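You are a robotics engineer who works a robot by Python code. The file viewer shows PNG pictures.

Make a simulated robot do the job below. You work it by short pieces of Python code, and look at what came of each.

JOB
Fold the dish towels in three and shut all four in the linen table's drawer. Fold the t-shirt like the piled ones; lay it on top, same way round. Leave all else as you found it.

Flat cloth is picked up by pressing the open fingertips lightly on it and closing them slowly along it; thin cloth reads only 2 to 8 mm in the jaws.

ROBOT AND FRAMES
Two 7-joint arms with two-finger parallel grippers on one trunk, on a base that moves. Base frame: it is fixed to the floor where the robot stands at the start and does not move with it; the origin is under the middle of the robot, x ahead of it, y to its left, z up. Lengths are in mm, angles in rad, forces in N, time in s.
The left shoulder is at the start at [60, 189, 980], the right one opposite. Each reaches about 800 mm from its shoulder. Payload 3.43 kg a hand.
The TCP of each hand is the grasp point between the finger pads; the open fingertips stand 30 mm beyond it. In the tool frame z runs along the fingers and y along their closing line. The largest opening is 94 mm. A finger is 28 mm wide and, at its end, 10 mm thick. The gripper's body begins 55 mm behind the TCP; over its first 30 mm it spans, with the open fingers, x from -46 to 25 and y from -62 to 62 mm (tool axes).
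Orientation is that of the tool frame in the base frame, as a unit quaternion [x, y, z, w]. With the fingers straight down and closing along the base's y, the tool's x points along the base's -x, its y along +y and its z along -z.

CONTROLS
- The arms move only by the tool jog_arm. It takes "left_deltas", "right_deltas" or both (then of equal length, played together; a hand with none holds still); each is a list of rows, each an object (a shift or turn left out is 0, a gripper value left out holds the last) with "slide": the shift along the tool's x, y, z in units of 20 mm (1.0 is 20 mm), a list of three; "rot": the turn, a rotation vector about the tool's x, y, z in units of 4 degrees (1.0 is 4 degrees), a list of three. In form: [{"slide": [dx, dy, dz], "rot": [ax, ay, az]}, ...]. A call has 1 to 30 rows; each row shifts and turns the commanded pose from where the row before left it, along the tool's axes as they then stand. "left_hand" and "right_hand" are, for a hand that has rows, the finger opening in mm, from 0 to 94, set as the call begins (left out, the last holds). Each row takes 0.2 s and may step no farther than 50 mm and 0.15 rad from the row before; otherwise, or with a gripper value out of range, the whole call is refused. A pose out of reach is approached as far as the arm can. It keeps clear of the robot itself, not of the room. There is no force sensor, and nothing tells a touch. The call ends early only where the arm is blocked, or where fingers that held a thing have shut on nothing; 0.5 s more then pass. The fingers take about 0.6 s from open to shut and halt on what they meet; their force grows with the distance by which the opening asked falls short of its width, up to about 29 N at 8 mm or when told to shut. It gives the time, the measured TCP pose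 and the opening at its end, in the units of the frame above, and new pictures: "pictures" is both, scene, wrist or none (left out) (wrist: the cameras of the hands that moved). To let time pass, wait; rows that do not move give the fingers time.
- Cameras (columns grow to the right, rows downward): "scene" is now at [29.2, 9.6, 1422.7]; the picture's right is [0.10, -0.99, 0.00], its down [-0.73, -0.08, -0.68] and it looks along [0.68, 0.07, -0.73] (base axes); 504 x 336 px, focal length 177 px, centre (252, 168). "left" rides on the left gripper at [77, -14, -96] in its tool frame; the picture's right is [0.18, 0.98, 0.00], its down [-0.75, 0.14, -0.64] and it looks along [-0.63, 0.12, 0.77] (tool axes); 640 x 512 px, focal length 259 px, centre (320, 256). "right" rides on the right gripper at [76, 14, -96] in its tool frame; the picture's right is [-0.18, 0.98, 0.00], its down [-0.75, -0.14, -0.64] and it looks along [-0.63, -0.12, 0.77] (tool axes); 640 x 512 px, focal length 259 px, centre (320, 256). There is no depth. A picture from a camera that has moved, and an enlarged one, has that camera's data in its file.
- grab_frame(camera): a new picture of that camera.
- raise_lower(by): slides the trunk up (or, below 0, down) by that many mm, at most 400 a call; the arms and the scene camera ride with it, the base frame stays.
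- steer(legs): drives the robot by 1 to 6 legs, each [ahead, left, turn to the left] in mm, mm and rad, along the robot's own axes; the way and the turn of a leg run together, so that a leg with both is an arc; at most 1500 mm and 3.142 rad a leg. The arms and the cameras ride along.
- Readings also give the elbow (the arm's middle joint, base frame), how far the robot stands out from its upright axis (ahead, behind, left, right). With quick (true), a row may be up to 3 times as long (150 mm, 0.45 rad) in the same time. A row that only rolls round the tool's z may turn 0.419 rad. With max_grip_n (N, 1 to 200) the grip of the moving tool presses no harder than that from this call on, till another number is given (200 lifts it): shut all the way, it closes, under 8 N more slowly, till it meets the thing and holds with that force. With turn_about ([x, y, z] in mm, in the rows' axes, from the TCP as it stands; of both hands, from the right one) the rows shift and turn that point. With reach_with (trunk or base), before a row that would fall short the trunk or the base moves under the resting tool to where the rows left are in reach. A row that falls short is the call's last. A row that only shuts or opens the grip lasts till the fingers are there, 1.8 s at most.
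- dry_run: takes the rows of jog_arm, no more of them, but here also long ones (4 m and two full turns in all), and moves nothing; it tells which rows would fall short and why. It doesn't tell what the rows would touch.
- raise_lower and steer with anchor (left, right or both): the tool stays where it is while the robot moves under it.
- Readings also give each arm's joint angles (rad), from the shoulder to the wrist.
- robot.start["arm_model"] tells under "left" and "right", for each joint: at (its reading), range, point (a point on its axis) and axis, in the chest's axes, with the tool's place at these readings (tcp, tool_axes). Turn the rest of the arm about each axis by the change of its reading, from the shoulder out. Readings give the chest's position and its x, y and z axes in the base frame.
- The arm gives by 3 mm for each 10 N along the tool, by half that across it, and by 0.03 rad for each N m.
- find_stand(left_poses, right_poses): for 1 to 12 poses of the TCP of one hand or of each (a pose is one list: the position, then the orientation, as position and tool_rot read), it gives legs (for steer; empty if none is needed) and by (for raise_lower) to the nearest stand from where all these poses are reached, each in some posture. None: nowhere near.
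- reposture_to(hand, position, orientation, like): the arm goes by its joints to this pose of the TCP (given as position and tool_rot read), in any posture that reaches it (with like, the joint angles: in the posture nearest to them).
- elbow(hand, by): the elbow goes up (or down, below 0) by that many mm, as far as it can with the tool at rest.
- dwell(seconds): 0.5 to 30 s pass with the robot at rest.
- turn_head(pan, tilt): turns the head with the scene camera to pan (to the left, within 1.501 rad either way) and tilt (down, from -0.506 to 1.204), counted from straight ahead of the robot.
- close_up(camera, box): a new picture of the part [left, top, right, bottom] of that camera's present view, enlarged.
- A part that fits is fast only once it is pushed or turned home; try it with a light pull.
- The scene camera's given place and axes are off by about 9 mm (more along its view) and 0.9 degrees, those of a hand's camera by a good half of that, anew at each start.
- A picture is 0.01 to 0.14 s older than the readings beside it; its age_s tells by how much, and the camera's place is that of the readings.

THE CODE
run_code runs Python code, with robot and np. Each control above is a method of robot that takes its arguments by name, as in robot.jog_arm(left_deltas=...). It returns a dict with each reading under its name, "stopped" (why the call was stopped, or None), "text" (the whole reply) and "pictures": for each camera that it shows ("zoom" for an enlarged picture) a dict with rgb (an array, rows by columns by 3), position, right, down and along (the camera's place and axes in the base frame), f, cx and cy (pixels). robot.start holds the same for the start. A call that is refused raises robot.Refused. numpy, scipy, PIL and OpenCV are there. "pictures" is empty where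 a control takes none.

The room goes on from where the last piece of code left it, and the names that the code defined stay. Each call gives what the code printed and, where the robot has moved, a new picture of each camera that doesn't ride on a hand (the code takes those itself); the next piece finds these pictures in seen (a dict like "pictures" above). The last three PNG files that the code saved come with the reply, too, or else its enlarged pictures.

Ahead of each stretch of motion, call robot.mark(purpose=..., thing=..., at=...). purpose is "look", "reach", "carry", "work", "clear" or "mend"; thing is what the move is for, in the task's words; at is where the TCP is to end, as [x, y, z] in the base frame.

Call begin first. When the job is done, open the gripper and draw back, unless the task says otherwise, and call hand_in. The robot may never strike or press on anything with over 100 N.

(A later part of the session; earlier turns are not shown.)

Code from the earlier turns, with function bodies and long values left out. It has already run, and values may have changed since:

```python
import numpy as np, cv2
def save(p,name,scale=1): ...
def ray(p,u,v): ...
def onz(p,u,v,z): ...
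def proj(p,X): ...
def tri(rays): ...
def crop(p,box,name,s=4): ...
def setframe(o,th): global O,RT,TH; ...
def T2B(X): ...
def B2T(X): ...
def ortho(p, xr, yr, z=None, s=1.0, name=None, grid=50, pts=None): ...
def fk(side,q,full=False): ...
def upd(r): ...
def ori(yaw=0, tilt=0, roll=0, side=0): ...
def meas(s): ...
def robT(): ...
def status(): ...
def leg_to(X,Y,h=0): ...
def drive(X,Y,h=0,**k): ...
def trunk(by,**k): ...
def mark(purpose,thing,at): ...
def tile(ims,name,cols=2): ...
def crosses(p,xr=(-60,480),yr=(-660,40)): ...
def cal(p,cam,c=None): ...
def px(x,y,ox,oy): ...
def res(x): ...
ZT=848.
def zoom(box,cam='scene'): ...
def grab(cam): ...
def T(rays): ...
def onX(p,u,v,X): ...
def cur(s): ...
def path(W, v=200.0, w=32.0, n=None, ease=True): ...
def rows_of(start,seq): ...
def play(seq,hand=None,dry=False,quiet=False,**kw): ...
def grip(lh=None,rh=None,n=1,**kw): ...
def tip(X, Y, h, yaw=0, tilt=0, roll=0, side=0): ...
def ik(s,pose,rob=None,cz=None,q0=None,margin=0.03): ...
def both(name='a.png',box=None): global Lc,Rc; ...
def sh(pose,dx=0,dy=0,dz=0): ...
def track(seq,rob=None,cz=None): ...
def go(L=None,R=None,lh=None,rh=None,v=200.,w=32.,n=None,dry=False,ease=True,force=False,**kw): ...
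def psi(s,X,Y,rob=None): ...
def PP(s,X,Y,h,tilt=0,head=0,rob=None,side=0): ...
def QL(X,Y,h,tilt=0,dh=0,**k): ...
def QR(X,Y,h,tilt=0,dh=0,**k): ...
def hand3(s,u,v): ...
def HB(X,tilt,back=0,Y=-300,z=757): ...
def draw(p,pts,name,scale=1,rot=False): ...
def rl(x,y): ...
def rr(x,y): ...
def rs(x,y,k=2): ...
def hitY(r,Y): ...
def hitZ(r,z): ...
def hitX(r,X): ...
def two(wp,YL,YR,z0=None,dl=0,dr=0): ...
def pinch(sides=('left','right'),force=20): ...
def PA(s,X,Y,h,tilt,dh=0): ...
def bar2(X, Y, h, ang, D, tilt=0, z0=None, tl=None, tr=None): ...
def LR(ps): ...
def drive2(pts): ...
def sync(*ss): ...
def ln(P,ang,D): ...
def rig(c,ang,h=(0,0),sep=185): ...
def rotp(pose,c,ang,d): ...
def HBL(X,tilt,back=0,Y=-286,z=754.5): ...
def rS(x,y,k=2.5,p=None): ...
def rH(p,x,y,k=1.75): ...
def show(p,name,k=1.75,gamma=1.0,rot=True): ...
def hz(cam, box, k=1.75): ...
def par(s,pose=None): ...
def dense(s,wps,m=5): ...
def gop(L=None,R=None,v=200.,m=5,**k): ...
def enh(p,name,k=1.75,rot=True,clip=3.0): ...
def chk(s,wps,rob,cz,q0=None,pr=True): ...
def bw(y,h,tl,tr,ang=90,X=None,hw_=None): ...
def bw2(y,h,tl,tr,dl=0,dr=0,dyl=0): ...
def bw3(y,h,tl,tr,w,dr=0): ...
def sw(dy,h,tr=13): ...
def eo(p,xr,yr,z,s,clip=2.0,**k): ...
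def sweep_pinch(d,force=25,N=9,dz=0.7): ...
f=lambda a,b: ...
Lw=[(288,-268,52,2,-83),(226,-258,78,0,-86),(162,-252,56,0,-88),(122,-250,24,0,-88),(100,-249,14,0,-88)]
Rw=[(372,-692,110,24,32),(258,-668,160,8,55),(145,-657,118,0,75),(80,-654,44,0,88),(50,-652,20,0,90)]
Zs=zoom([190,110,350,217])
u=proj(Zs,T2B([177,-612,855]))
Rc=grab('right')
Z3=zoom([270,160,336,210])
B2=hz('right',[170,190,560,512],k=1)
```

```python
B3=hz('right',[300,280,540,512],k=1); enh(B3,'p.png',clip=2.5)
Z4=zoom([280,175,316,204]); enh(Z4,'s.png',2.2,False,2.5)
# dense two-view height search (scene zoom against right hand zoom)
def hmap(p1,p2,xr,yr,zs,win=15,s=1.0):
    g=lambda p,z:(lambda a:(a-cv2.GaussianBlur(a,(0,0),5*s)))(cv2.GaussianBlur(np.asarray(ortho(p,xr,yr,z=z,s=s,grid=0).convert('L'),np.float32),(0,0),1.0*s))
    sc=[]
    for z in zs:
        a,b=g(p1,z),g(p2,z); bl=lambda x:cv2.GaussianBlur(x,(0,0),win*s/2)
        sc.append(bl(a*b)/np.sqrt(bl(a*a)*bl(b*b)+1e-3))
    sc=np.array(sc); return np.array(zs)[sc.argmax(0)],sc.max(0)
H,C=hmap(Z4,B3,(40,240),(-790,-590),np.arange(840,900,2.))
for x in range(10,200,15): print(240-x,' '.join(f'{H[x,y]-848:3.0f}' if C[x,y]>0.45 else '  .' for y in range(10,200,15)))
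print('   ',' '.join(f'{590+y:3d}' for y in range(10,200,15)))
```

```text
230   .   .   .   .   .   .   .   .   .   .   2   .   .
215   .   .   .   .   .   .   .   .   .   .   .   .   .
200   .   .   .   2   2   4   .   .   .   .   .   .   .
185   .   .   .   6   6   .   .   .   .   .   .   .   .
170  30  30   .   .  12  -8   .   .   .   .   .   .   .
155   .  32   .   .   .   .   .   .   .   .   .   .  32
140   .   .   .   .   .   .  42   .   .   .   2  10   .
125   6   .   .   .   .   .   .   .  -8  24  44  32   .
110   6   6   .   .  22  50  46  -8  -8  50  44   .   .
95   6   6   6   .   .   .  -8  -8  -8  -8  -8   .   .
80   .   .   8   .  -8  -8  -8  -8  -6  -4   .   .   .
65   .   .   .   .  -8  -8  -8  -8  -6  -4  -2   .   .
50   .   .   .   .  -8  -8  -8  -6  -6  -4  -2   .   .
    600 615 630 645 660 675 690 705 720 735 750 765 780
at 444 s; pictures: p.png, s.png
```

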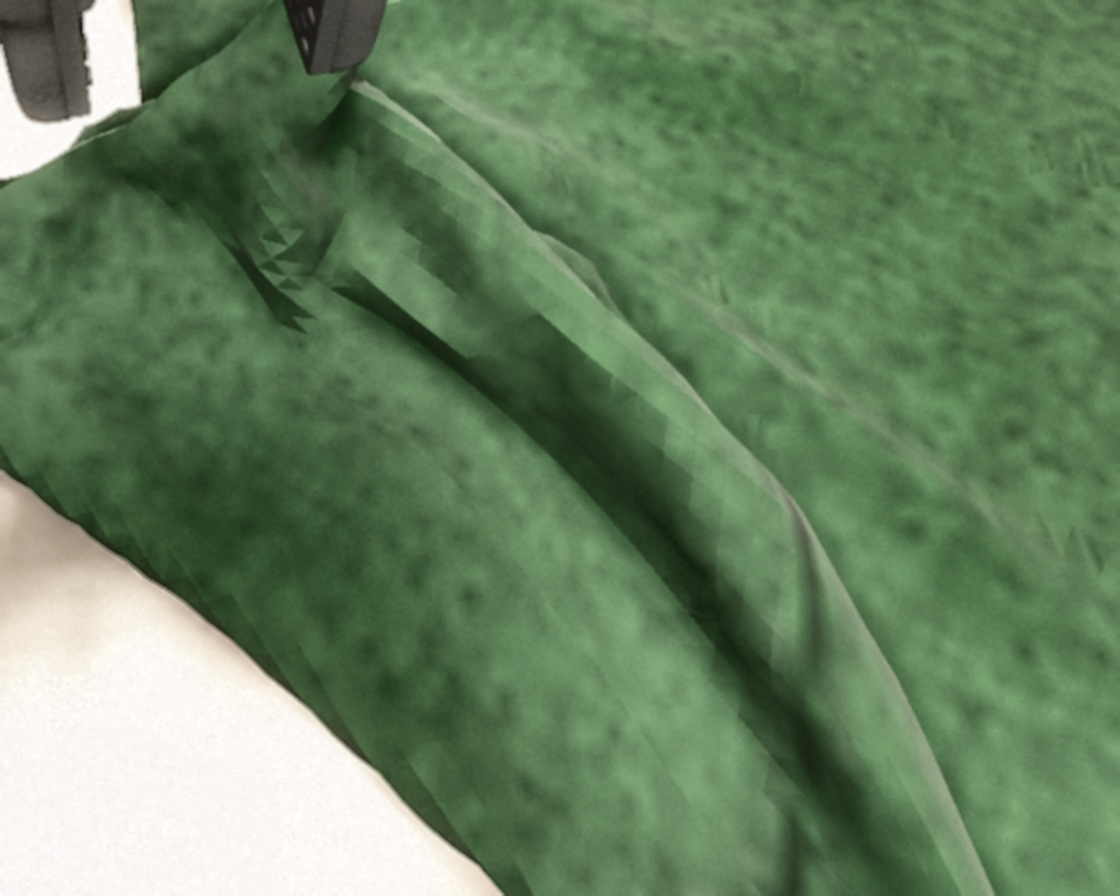

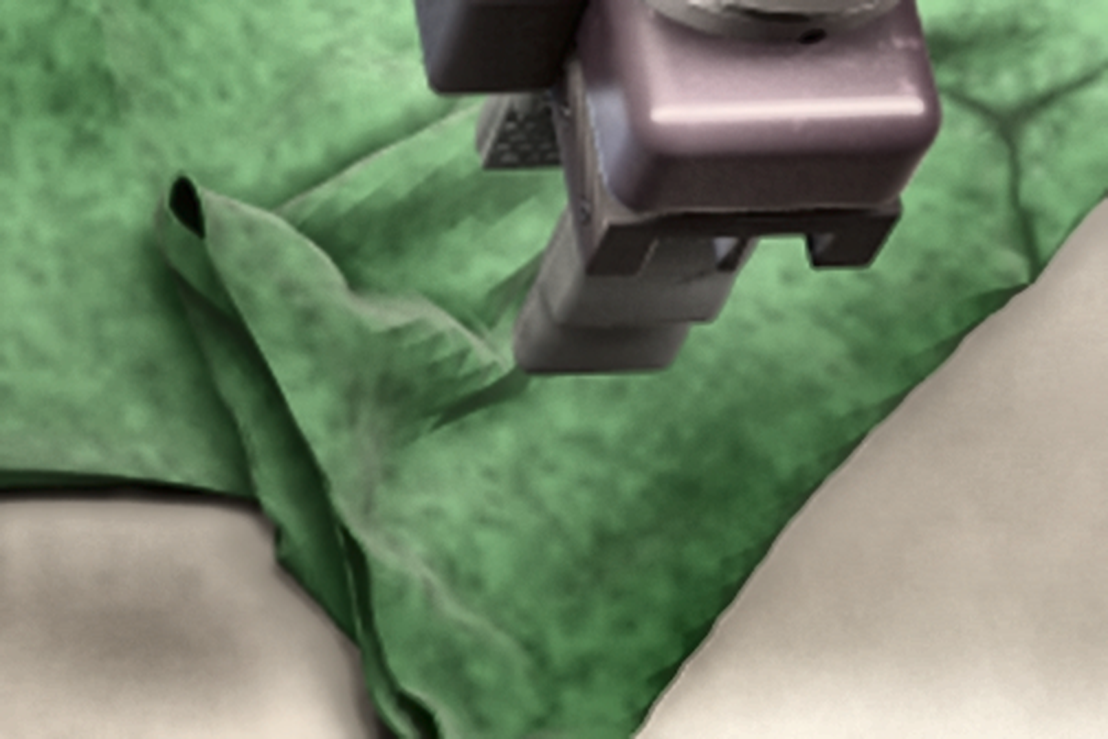

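```python
mark('reach','t-shirt',[100,-662,ZT+36])
gop(R=[(101,-663,45,0,120),(100,-663,6,0,127)],rh=42,v=[120,55],w=50)
B=hz('right',[170,200,480,448],k=1); enh(B,'p.png',clip=2.5)
```

```text
t=446.6 right at [  99.968 -661.223  882.   ] err [-0.032  1.777  0.3  ] rot err [ 0.1 -0.1  0. ] w 41.6
at 447 s; pictures: scene, p.png
```

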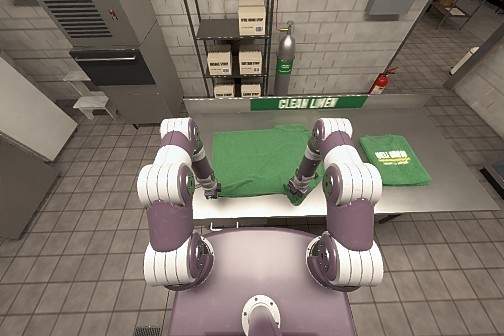

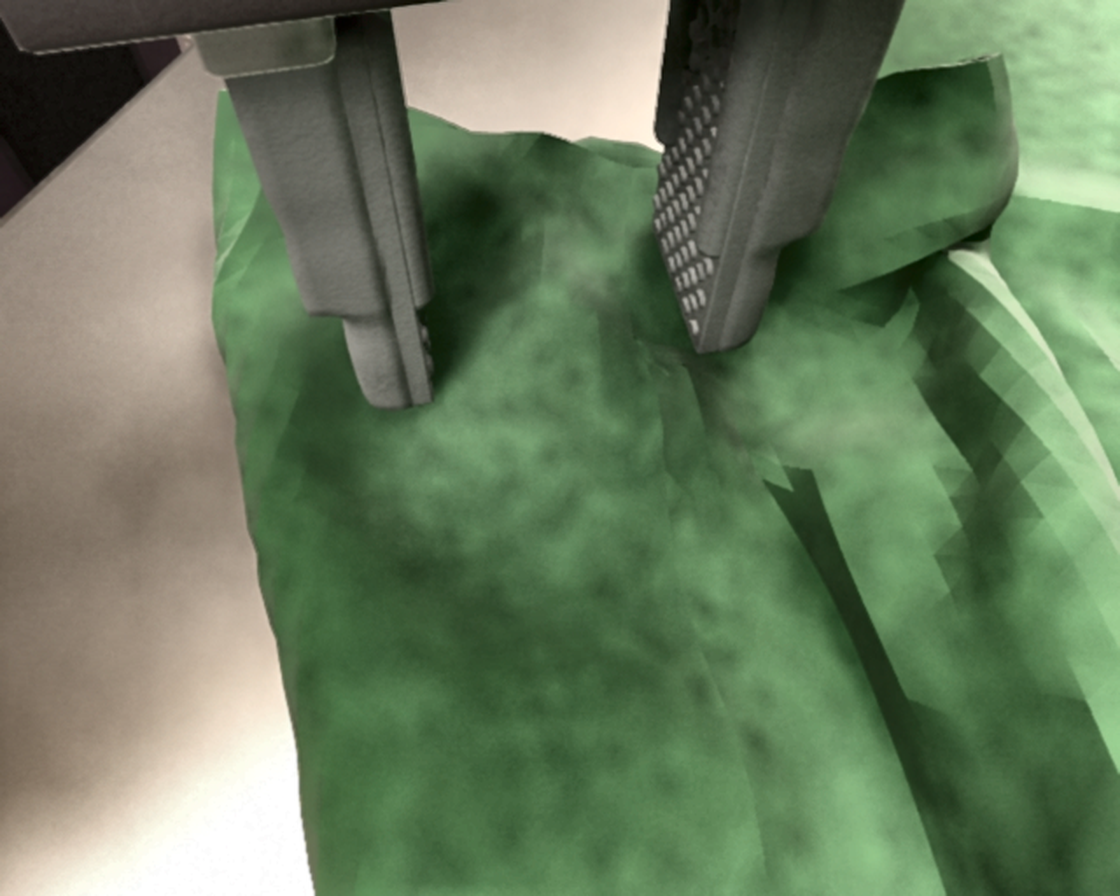

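```python
pinch(('right',),20)
B=hz('right',[170,200,480,448],k=1); enh(B,'a.png',clip=2.5)
gop(R=[(98,-666,25,0,127),(88,-690,55,0,127)],v=60,max_grip_n=20)
Rc=grab('right'); enh(Rc,'p.png',clip=2)
Z3=zoom([270,160,336,210]); enh(Z3,'s.png',2.2,False,2.0)
```

```text
t=450.0 right at [ 100.441 -661.386  881.3  ] err [ 0.441  1.614 -0.4  ] rot err [0.1 0.3 0. ] w 3.6
t=452.0 right at [  88.479 -687.807  930.3  ] err [ 0.479  2.193 -0.4  ] rot err [-0.2  0.3  0. ] w 3.1
at 452 s; pictures: scene, a.png, p.png, s.png
```

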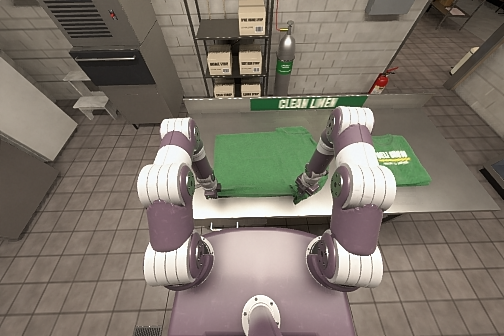

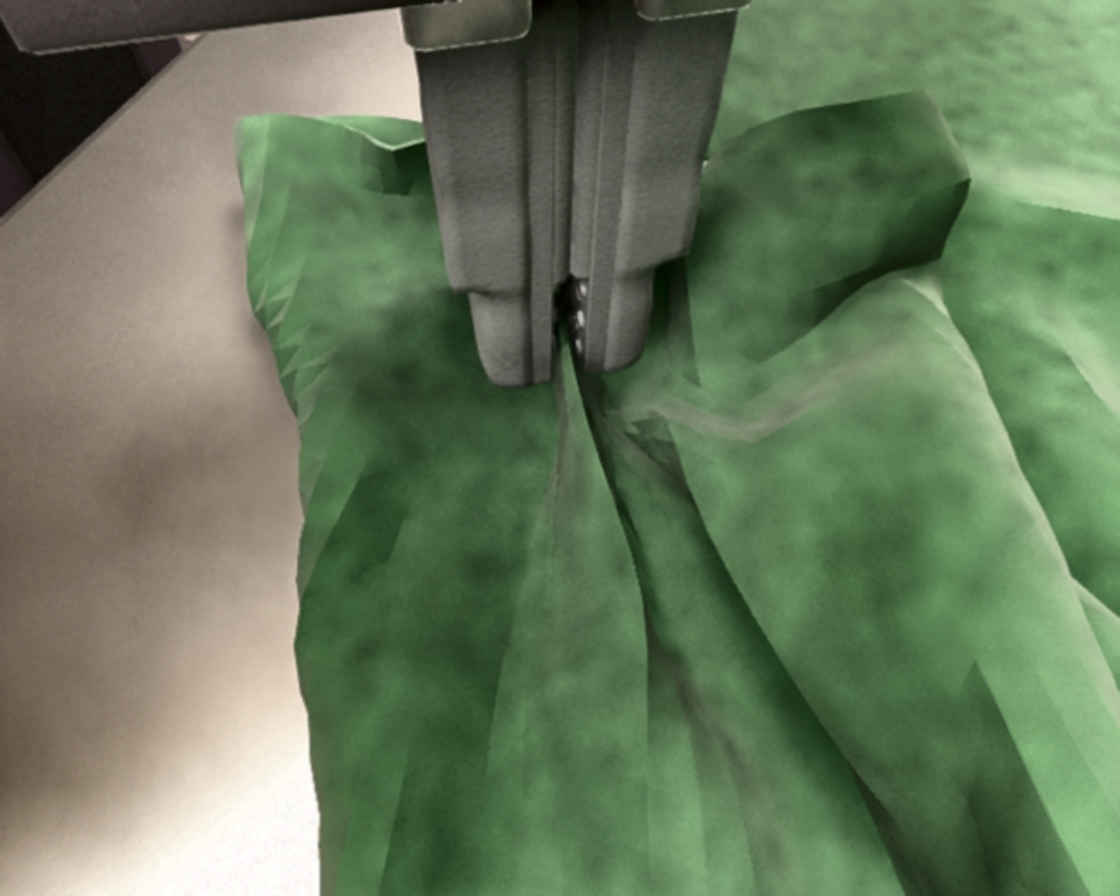

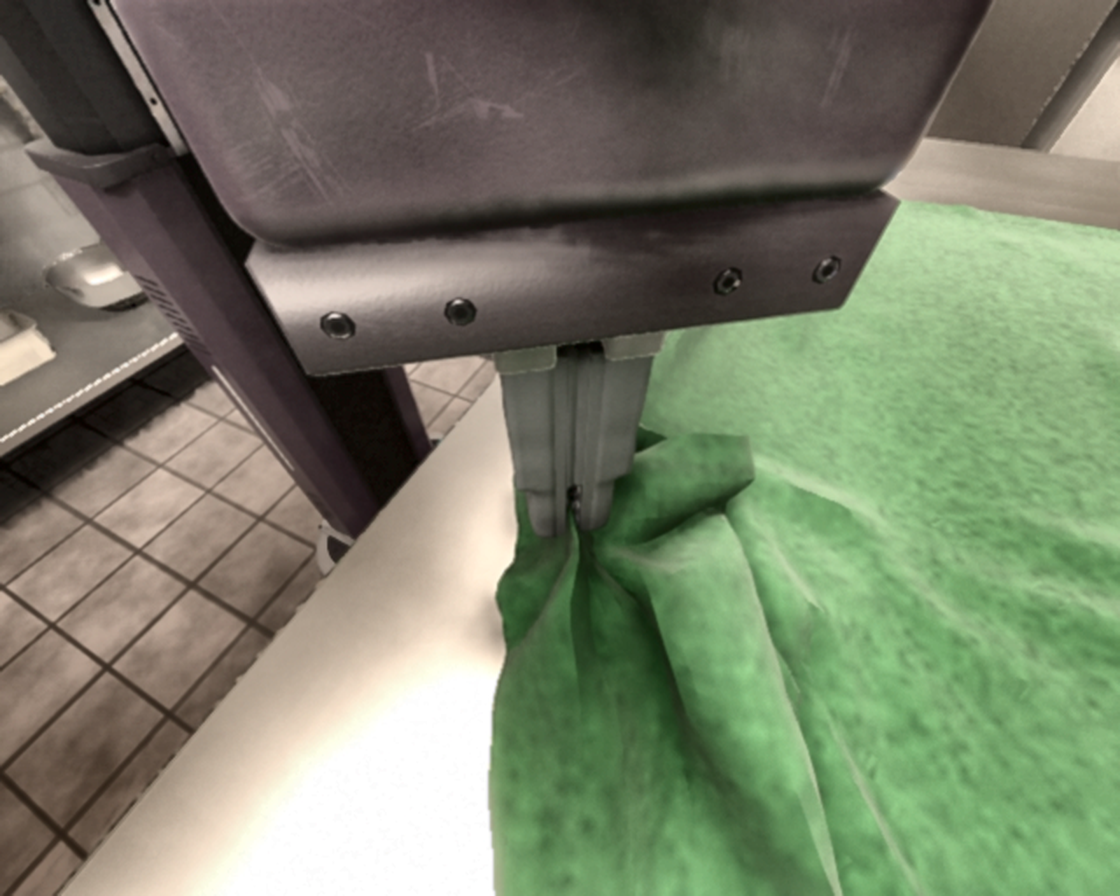

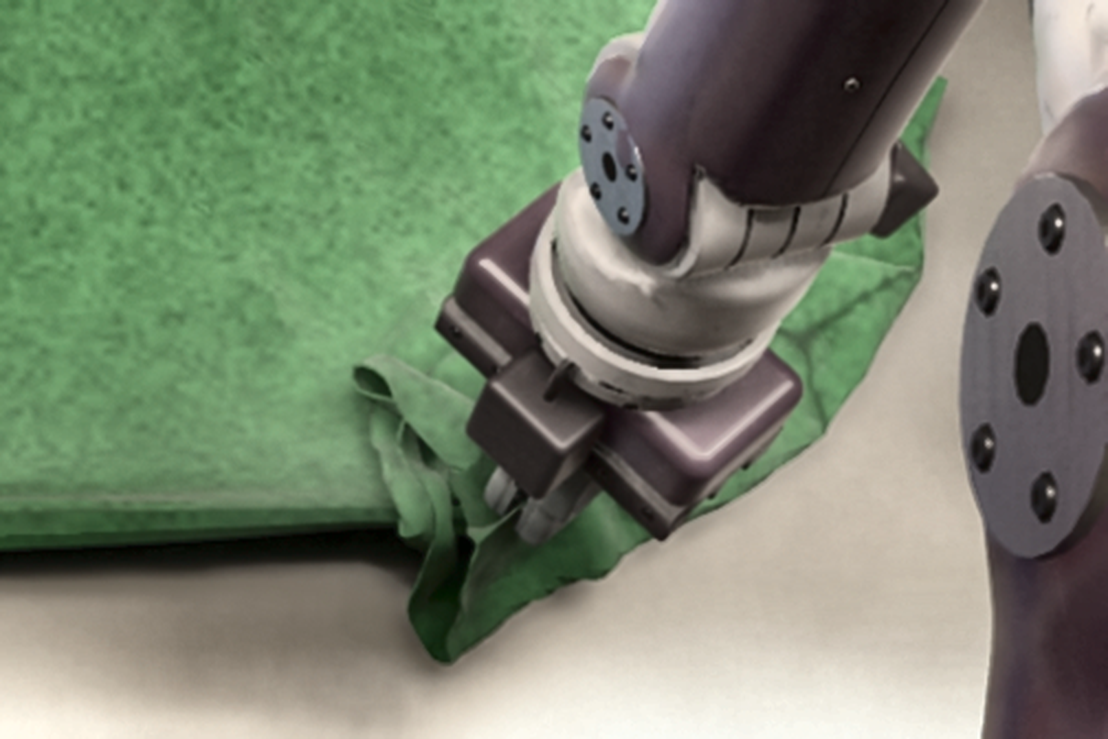

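```python
gop(R=[(88,-690,55,0,127)],rh=0,n=2,max_grip_n=2)
gop(R=[(78,-718,55,0,127)],v=30)
Rc=grab('right'); enh(Rc,'p.png',clip=2)
Z3=zoom([270,160,336,210]); enh(Z3,'s.png',2.2,False,2.0)
Zs=zoom([190,110,350,217]); eo(Zs,(0,700),(-950,-150),855,1.3,name='o.png'); status()
```

```text
t=452.9 right at [  87.733 -688.31   930.6  ] err [-0.267  1.69  -0.1  ] rot err [-0.1  0.2  0. ] w 3.9
t=454.6 right at [  77.722 -716.189  930.4  ] err [-0.278  1.811 -0.3  ] rot err [-0.1  0.2  0. ] w 3.4
t 454.6 robot [-283.818 -451.739   -0.03 ] chest z 1296.0
  left [ 100.817 -248.319  892.   ] z-axis [ 0.001  0.002 -1.   ] y-axis [0.999 0.038 0.001] w 2.6 q [0.093, 0.941, 0.543, 1.681, 0.031, -0.026, -1.623]
  right [  77.722 -716.189  930.4  ] z-axis [-0.004 -0.001 -1.   ] y-axis [-0.798 -0.602  0.004] w 3.4 q [0.195, 0.833, 0.501, 1.805, -0.403, 0.005, -2.042]
at 455 s; pictures: scene, p.png, s.png, o.png
```

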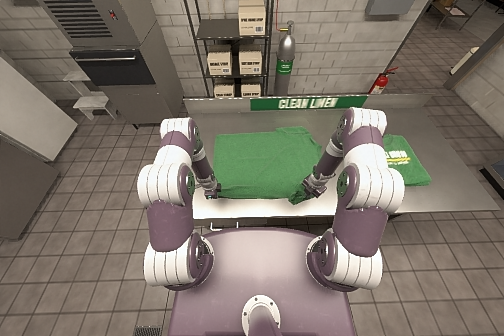

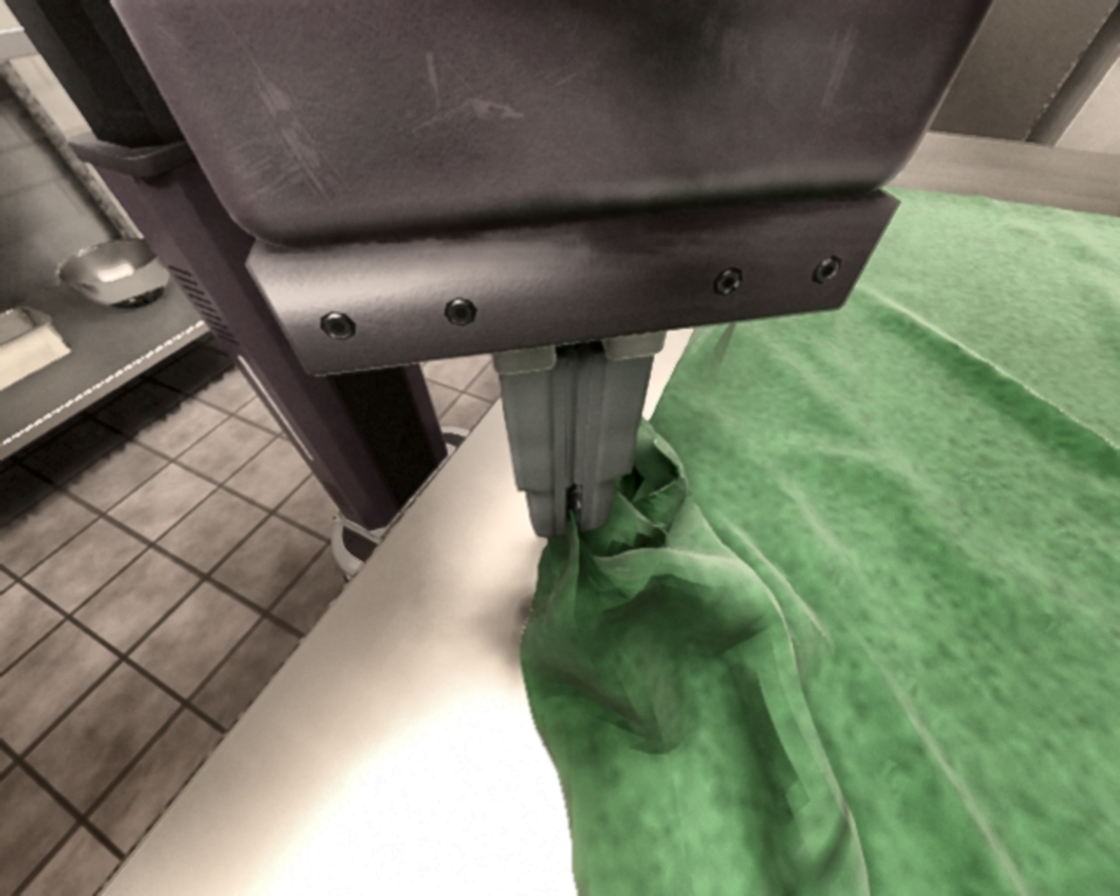

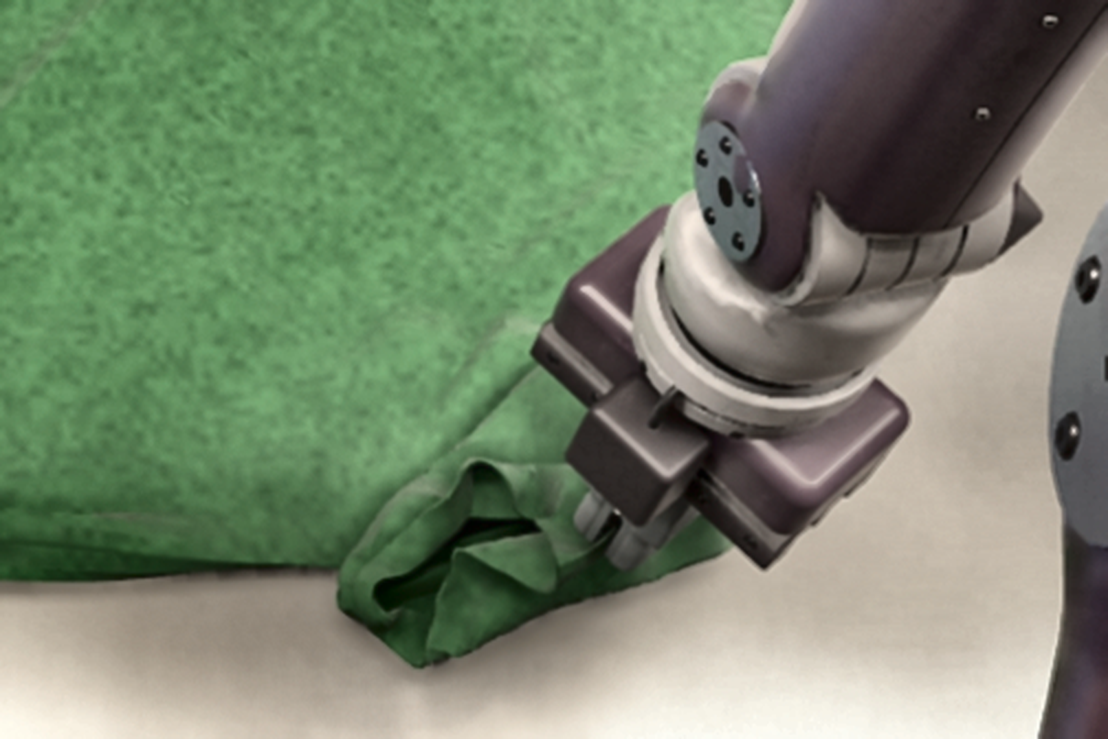

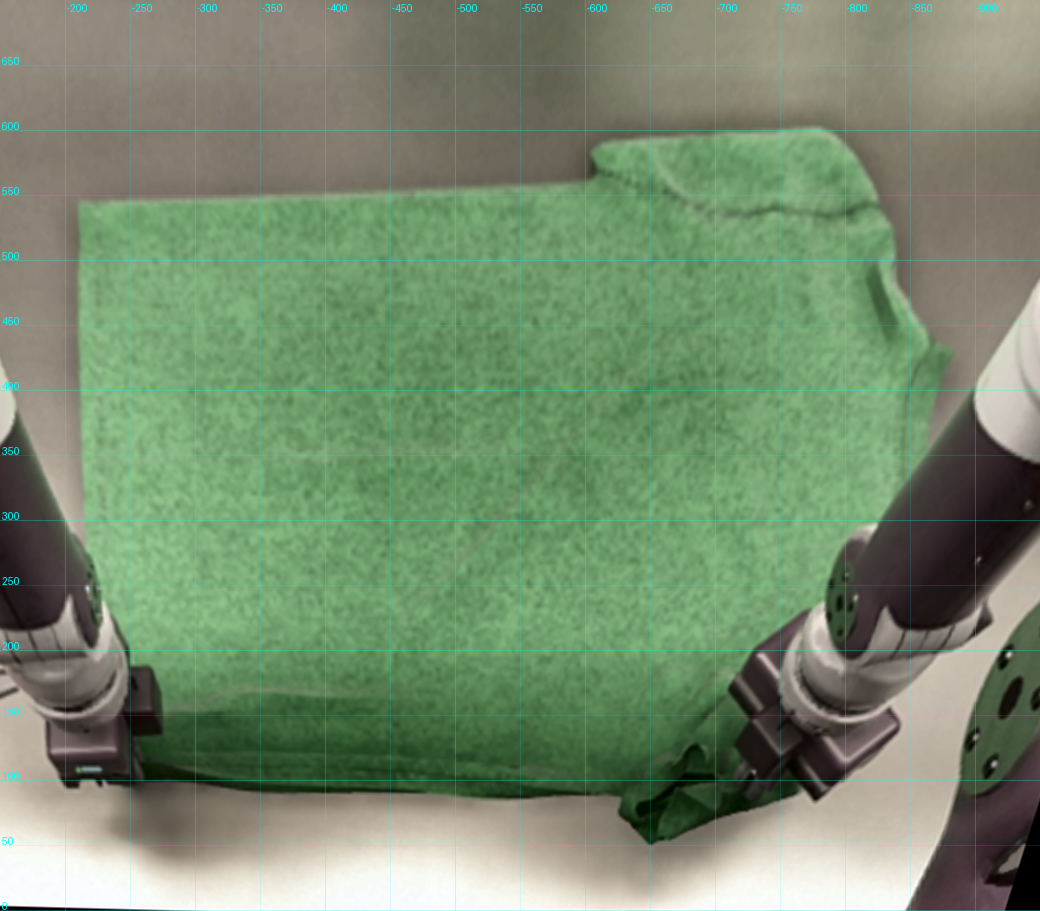

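```python
gop(R=[(60,-742,48,0,133),(42,-756,28,0,138)],rh=0,v=60,max_grip_n=20)
Rc=grab('right'); enh(Rc,'p.png',clip=2)
Z3=zoom([276,165,342,215]); enh(Z3,'s.png',2.2,False,2.0)
Zs=zoom([190,110,350,217]); eo(Zs,(-20,700),(-950,-150),855,1.3,name='o.png'); status()
```

```text
t=456.5 right at [  42.174 -754.678  903.2  ] err [ 0.174  1.322 -0.5  ] rot err [0.  0.1 0.2] w 2.9
t 456.5 robot [-283.818 -451.739   -0.03 ] chest z 1296.0
  left [ 100.929 -248.485  891.9  ] z-axis [ 0.001  0.002 -1.   ] y-axis [0.999 0.038 0.001] w 2.6 q [0.093, 0.942, 0.543, 1.679, 0.031, -0.024, -1.623]
  right [  42.174 -754.678  903.2  ] z-axis [-0.002  0.    -1.   ] y-axis [-0.667 -0.745  0.001] w 2.9 q [0.353, 0.682, 0.922, 1.536, -0.627, 0.002, -2.168]
at 456 s; pictures: scene, p.png, s.png, o.png
```

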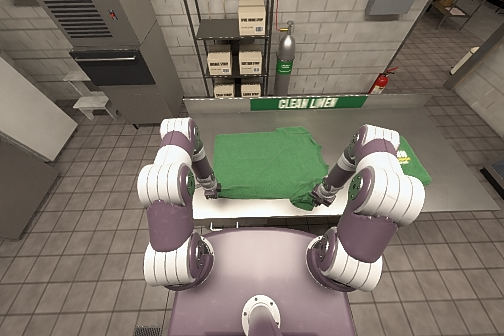

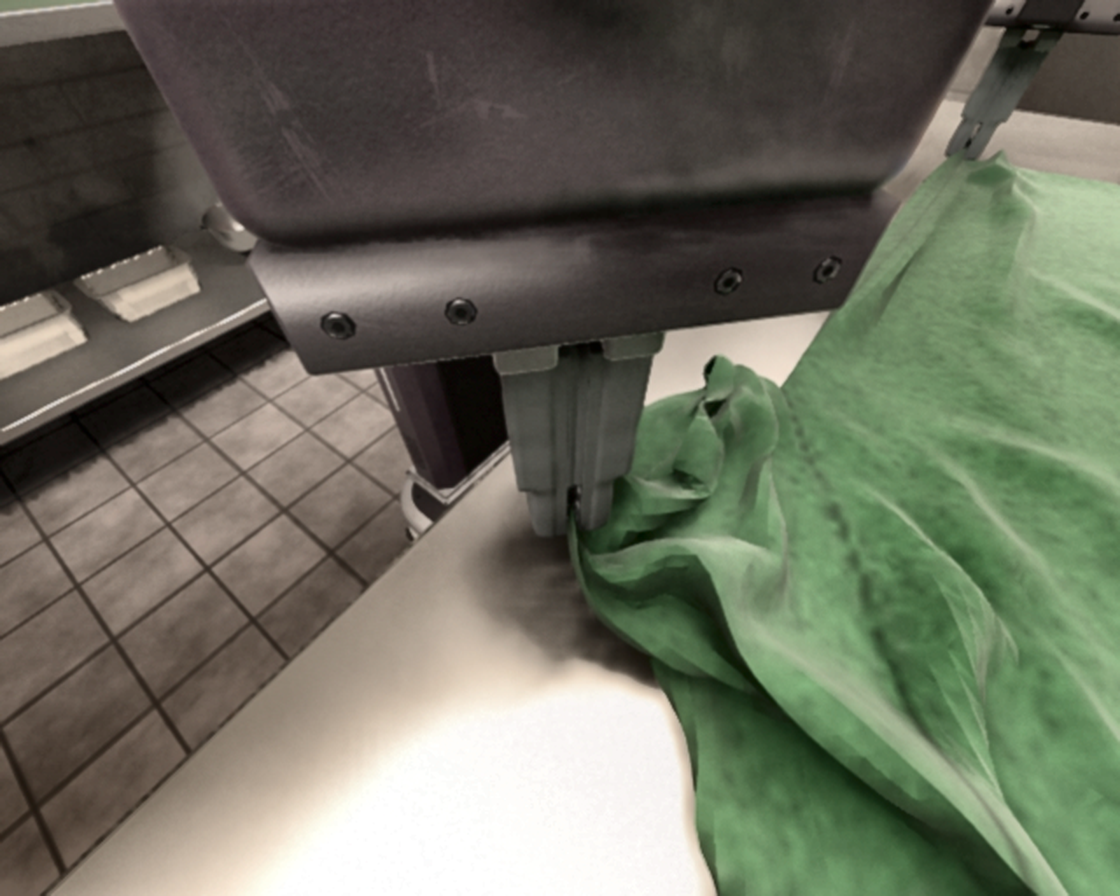

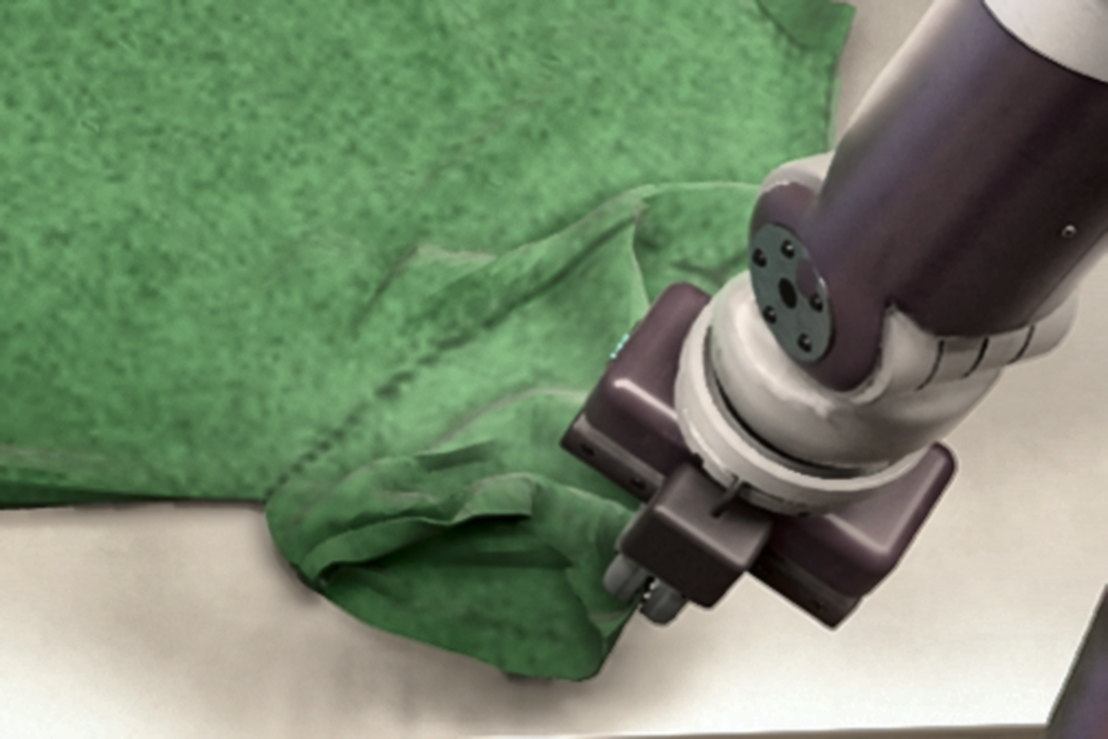

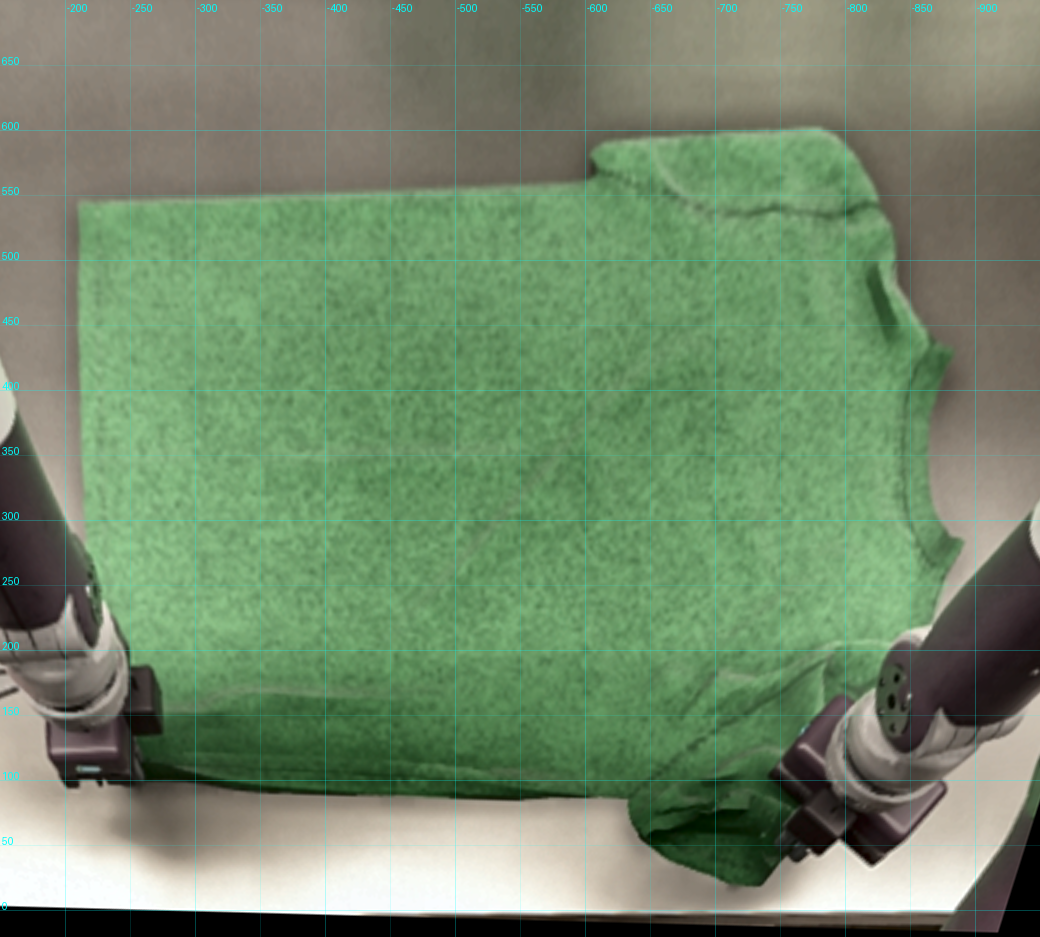

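```python
th=np.radians([38,65,92,120,148])
Lw=[(x,-249,h,0,-88) for x,h in [(108,48),(137,72),(173,80),(211,70),(235,44),(245,16)]]
Rw=[(197-158*np.cos(t),-757,3+150*np.sin(t),tl,hd) for t,tl,hd in zip(th,[0,2,6,12,18],[125,108,90,72,58])]+[(345,-756,26,20,50)]
mark('work','t-shirt',[335,-756,ZT+52])
gop(L=Lw,R=Rw,v=[130,150,150,140,130,90],w=45)
Rc=grab('right'); enh(Rc,'p.png',clip=2)
Z3=zoom([270,140,336,190]); enh(Z3,'s.png',2.2,False,2.0)
Zs=zoom([190,110,350,217]); eo(Zs,(100,700),(-950,-150),855,1.3,name='o.png')
```

```text
t=461.2 left at [ 246.291 -248.416  893.9  ] err [ 1.291  0.584 -0.1  ] rot err [ 0.1 -0.1  0.2] w 2.6
t=461.2 right at [ 335.656 -752.194  901.9  ] err [0.722 1.813 0.032] rot err [-0.3  0.2  0.1] w 2.9
at 461 s; pictures: scene, p.png, s.png, o.png
```

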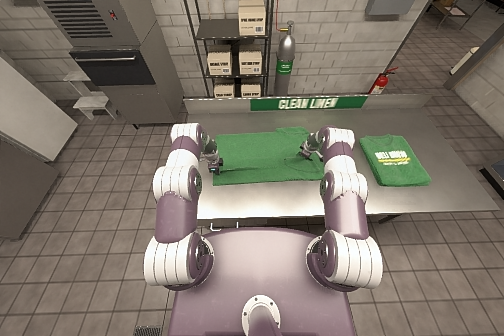

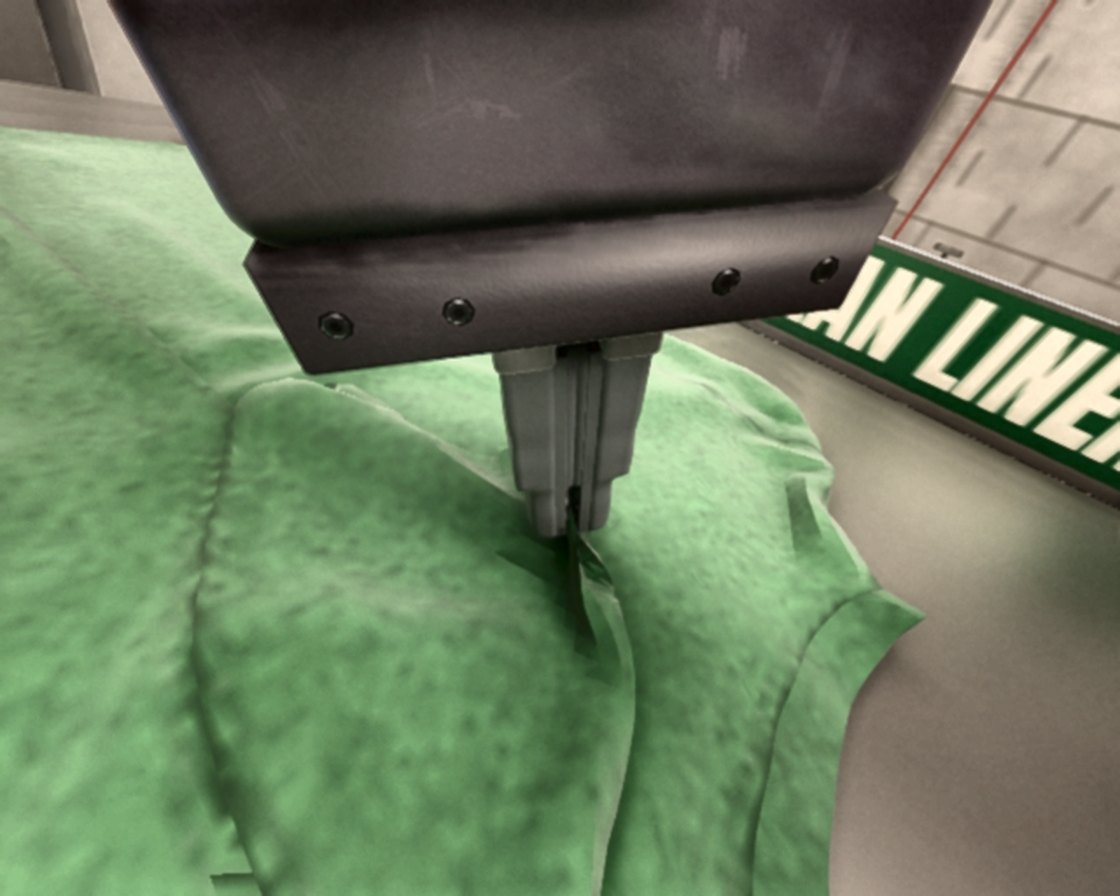

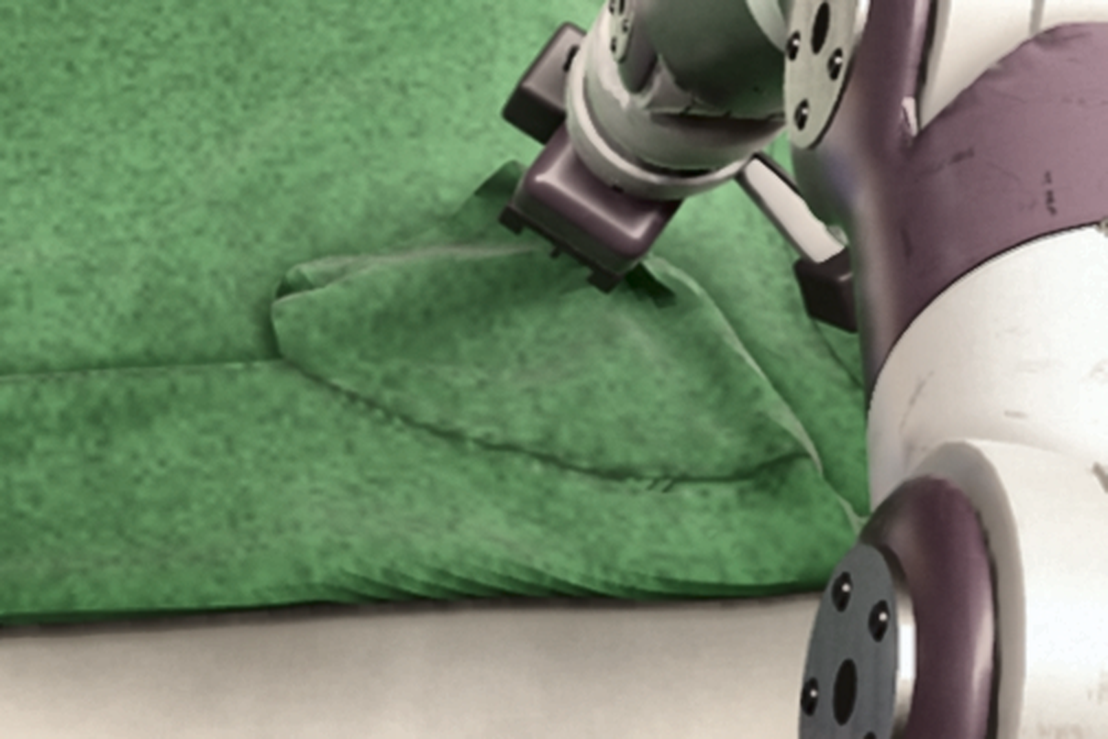

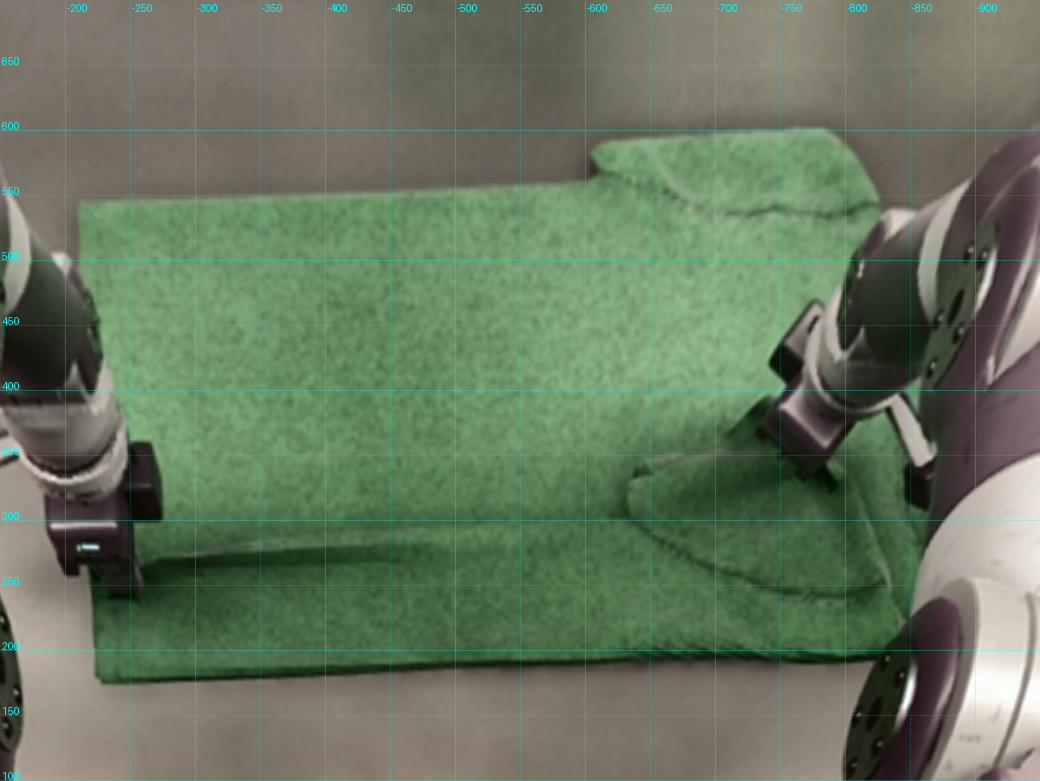

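```python
mark('clear','t-shirt',[265,-245,ZT+140])
gop(L=[(250,-249,13,0,-88),(272,-249,13,0,-88),(275,-249,35,0,-88),(275,-245,100,0,-88)],R=[(347,-756,19,20,50),(360,-750,20,21,50),(360,-750,45,21,50),(320,-745,105,10,80)],lh=30,rh=30,v=[12,50,80,150],w=45)
Zs=zoom([190,110,350,217]); eo(Zs,(100,700),(-950,-150),855,1.3,name='o.png')
Lc=grab('left');Rc=grab('right'); tile([enh(Lc,None,1,clip=1.5),enh(Rc,None,1,clip=1.5)],'a.png')
for rx in (-30,-60):
    rob=(rx,-490,0); chk('left',[(540,-235,0,0,-88),(380,-235,10,0,-88)],rob,1296); chk('right',[(594,-745,0,0,92),(360,-745,10,0,92)],rob,1296)
```

```text
t=464.4 left at [ 275.883 -243.634  978.2  ] err [0.883 1.366 0.2  ] rot err [-0.3  0.2  0. ] w 30.4
t=464.4 right at [ 315.848 -742.162  980.5  ] err [0.969 1.881 0.234] rot err [-0.2  0.   0.1] w 29.9
   left [ 540 -235    0    0  -88] psi 7 [ 0.13  1.5   0.06  0.91  0.    0.67 -1.67] 0.0
   left [ 380 -235   10    0  -88] psi 11 [ 0.19  1.04  0.41  1.61  0.    0.08 -1.73] 0.0
   right [ 594 -745    0    0   92] psi -7 [ 0.12  1.86 -0.21  0.53 -0.    0.93 -1.72] 10.5
   right [ 360 -745   10    0   92] psi -11 [ 0.2   1.03  0.43  1.67 -0.08  0.01 -1.72] 0.0
   left [ 540 -235    0    0  -88] psi 7 [ 0.12  1.7  -0.07  0.65  0.    0.86 -1.66] 0.0
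   left [ 380 -235   10    0  -88] psi 10 [ 0.17  1.1   0.35  1.52  0.    0.17 -1.71] 0.0
   right [ 594 -745    0    0   92] psi -6 [ 0.11  1.9  -0.21  0.43 -0.    0.93 -1.72] 29.3
   right [ 360 -745   10    0   92] psi -10 [ 0.18  1.12  0.3   1.64 -0.01  0.09 -1.78] 0.0
at 464 s; pictures: scene, o.png, a.png
```

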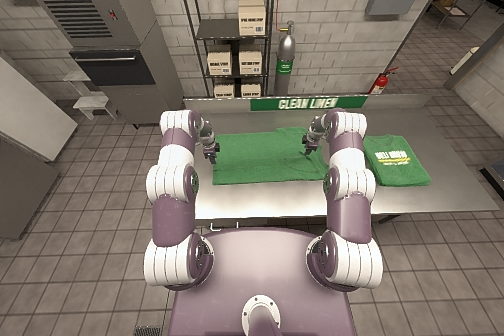

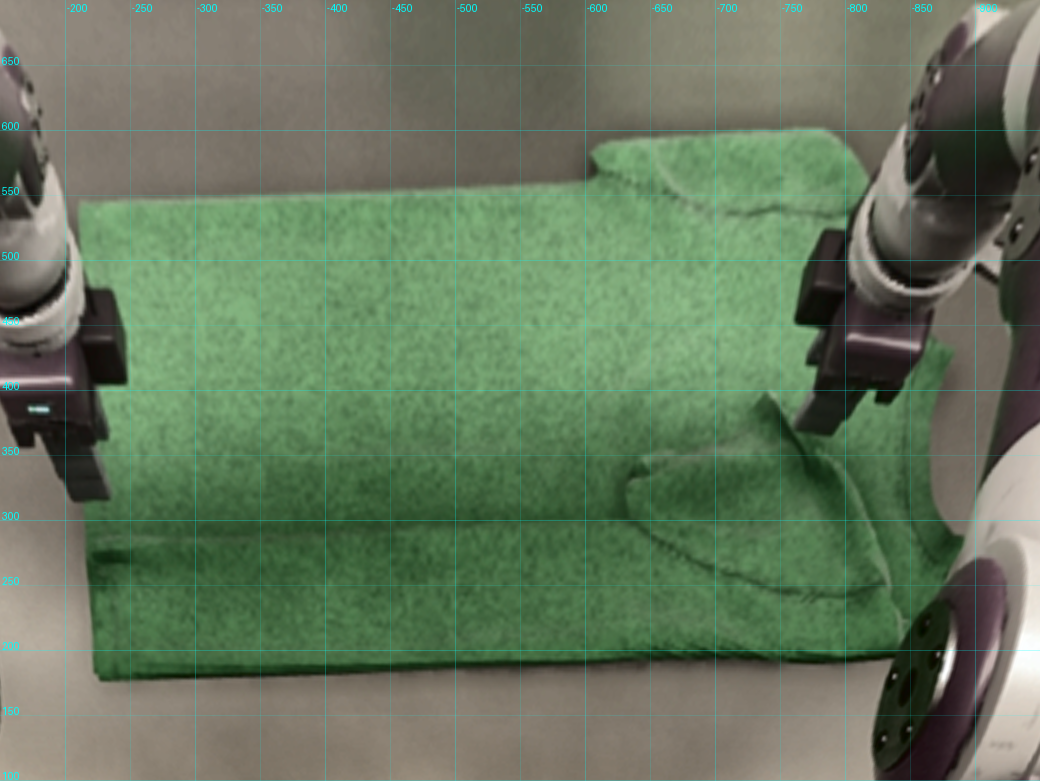

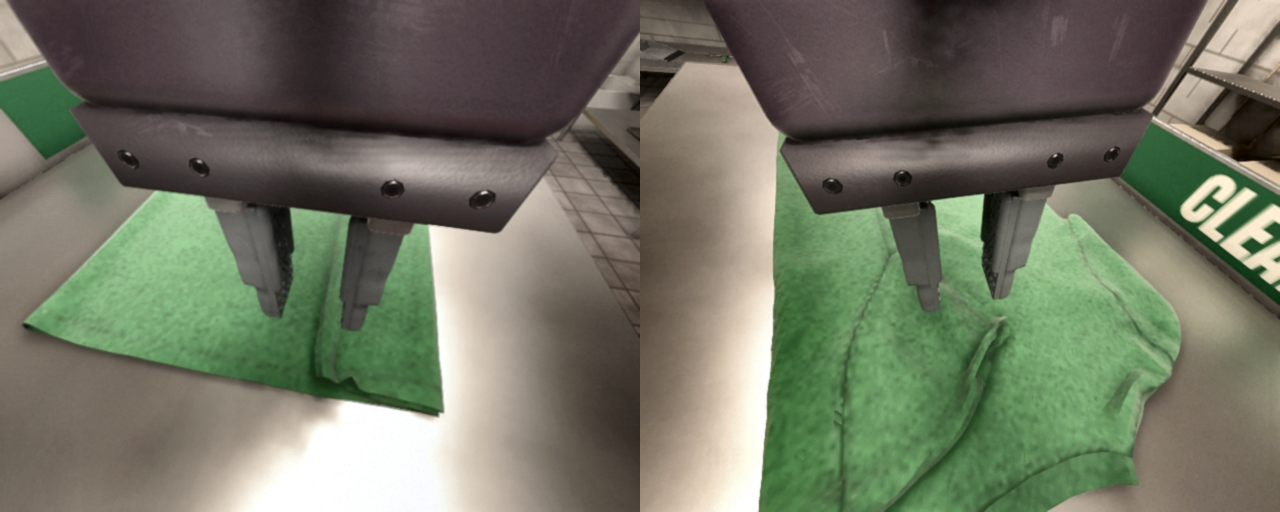

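```python
mark('reach','t-shirt',[540,-235,ZT+30])
r=drive(-5,-505,0); print(r['stopped']); status()
gop(L=[(538,-238,40,0,-88)],R=[(592,-745,48,2,92)],v=130)
Lc=grab('left');Rc=grab('right'); tile([enh(Lc,None,1,clip=1.5),enh(Rc,None,1,clip=1.5)],'a.png')
Zs=zoom([180,130,350,243]); eo(Zs,(100,700),(-950,-150),855,1.3,name='o.png')
```

```text
None
t 467.0 robot [  -3.587 -505.749   -0.002] chest z 1298.3
  left [ 553.706 -279.964  977.5  ] z-axis [-0.001 -0.006 -1.   ] y-axis [ 0.998  0.068 -0.001] w 30.4 q [0.082, 1.119, 0.147, 1.244, 0.01, 0.63, -1.593]
  right [ 609.388 -776.927  979.6  ] z-axis [ 0.173 -0.028 -0.985] y-axis [-0.975  0.139 -0.175] w 29.9 q [0.143, 1.297, -0.094, 1.227, -0.007, 0.534, -1.567]
t=468.2 left at [ 537.448 -237.488  918.1  ] err [-0.552  0.512  0.1  ] rot err [-0.2 -0.2  0. ] w 30.4
t=468.2 right at [ 589.887 -744.122  924.4  ] err [-1.071  0.78   0.665] rot err [-0.1  0.1 -0.2] w 29.9
at 468 s; pictures: scene, a.png, o.png
```

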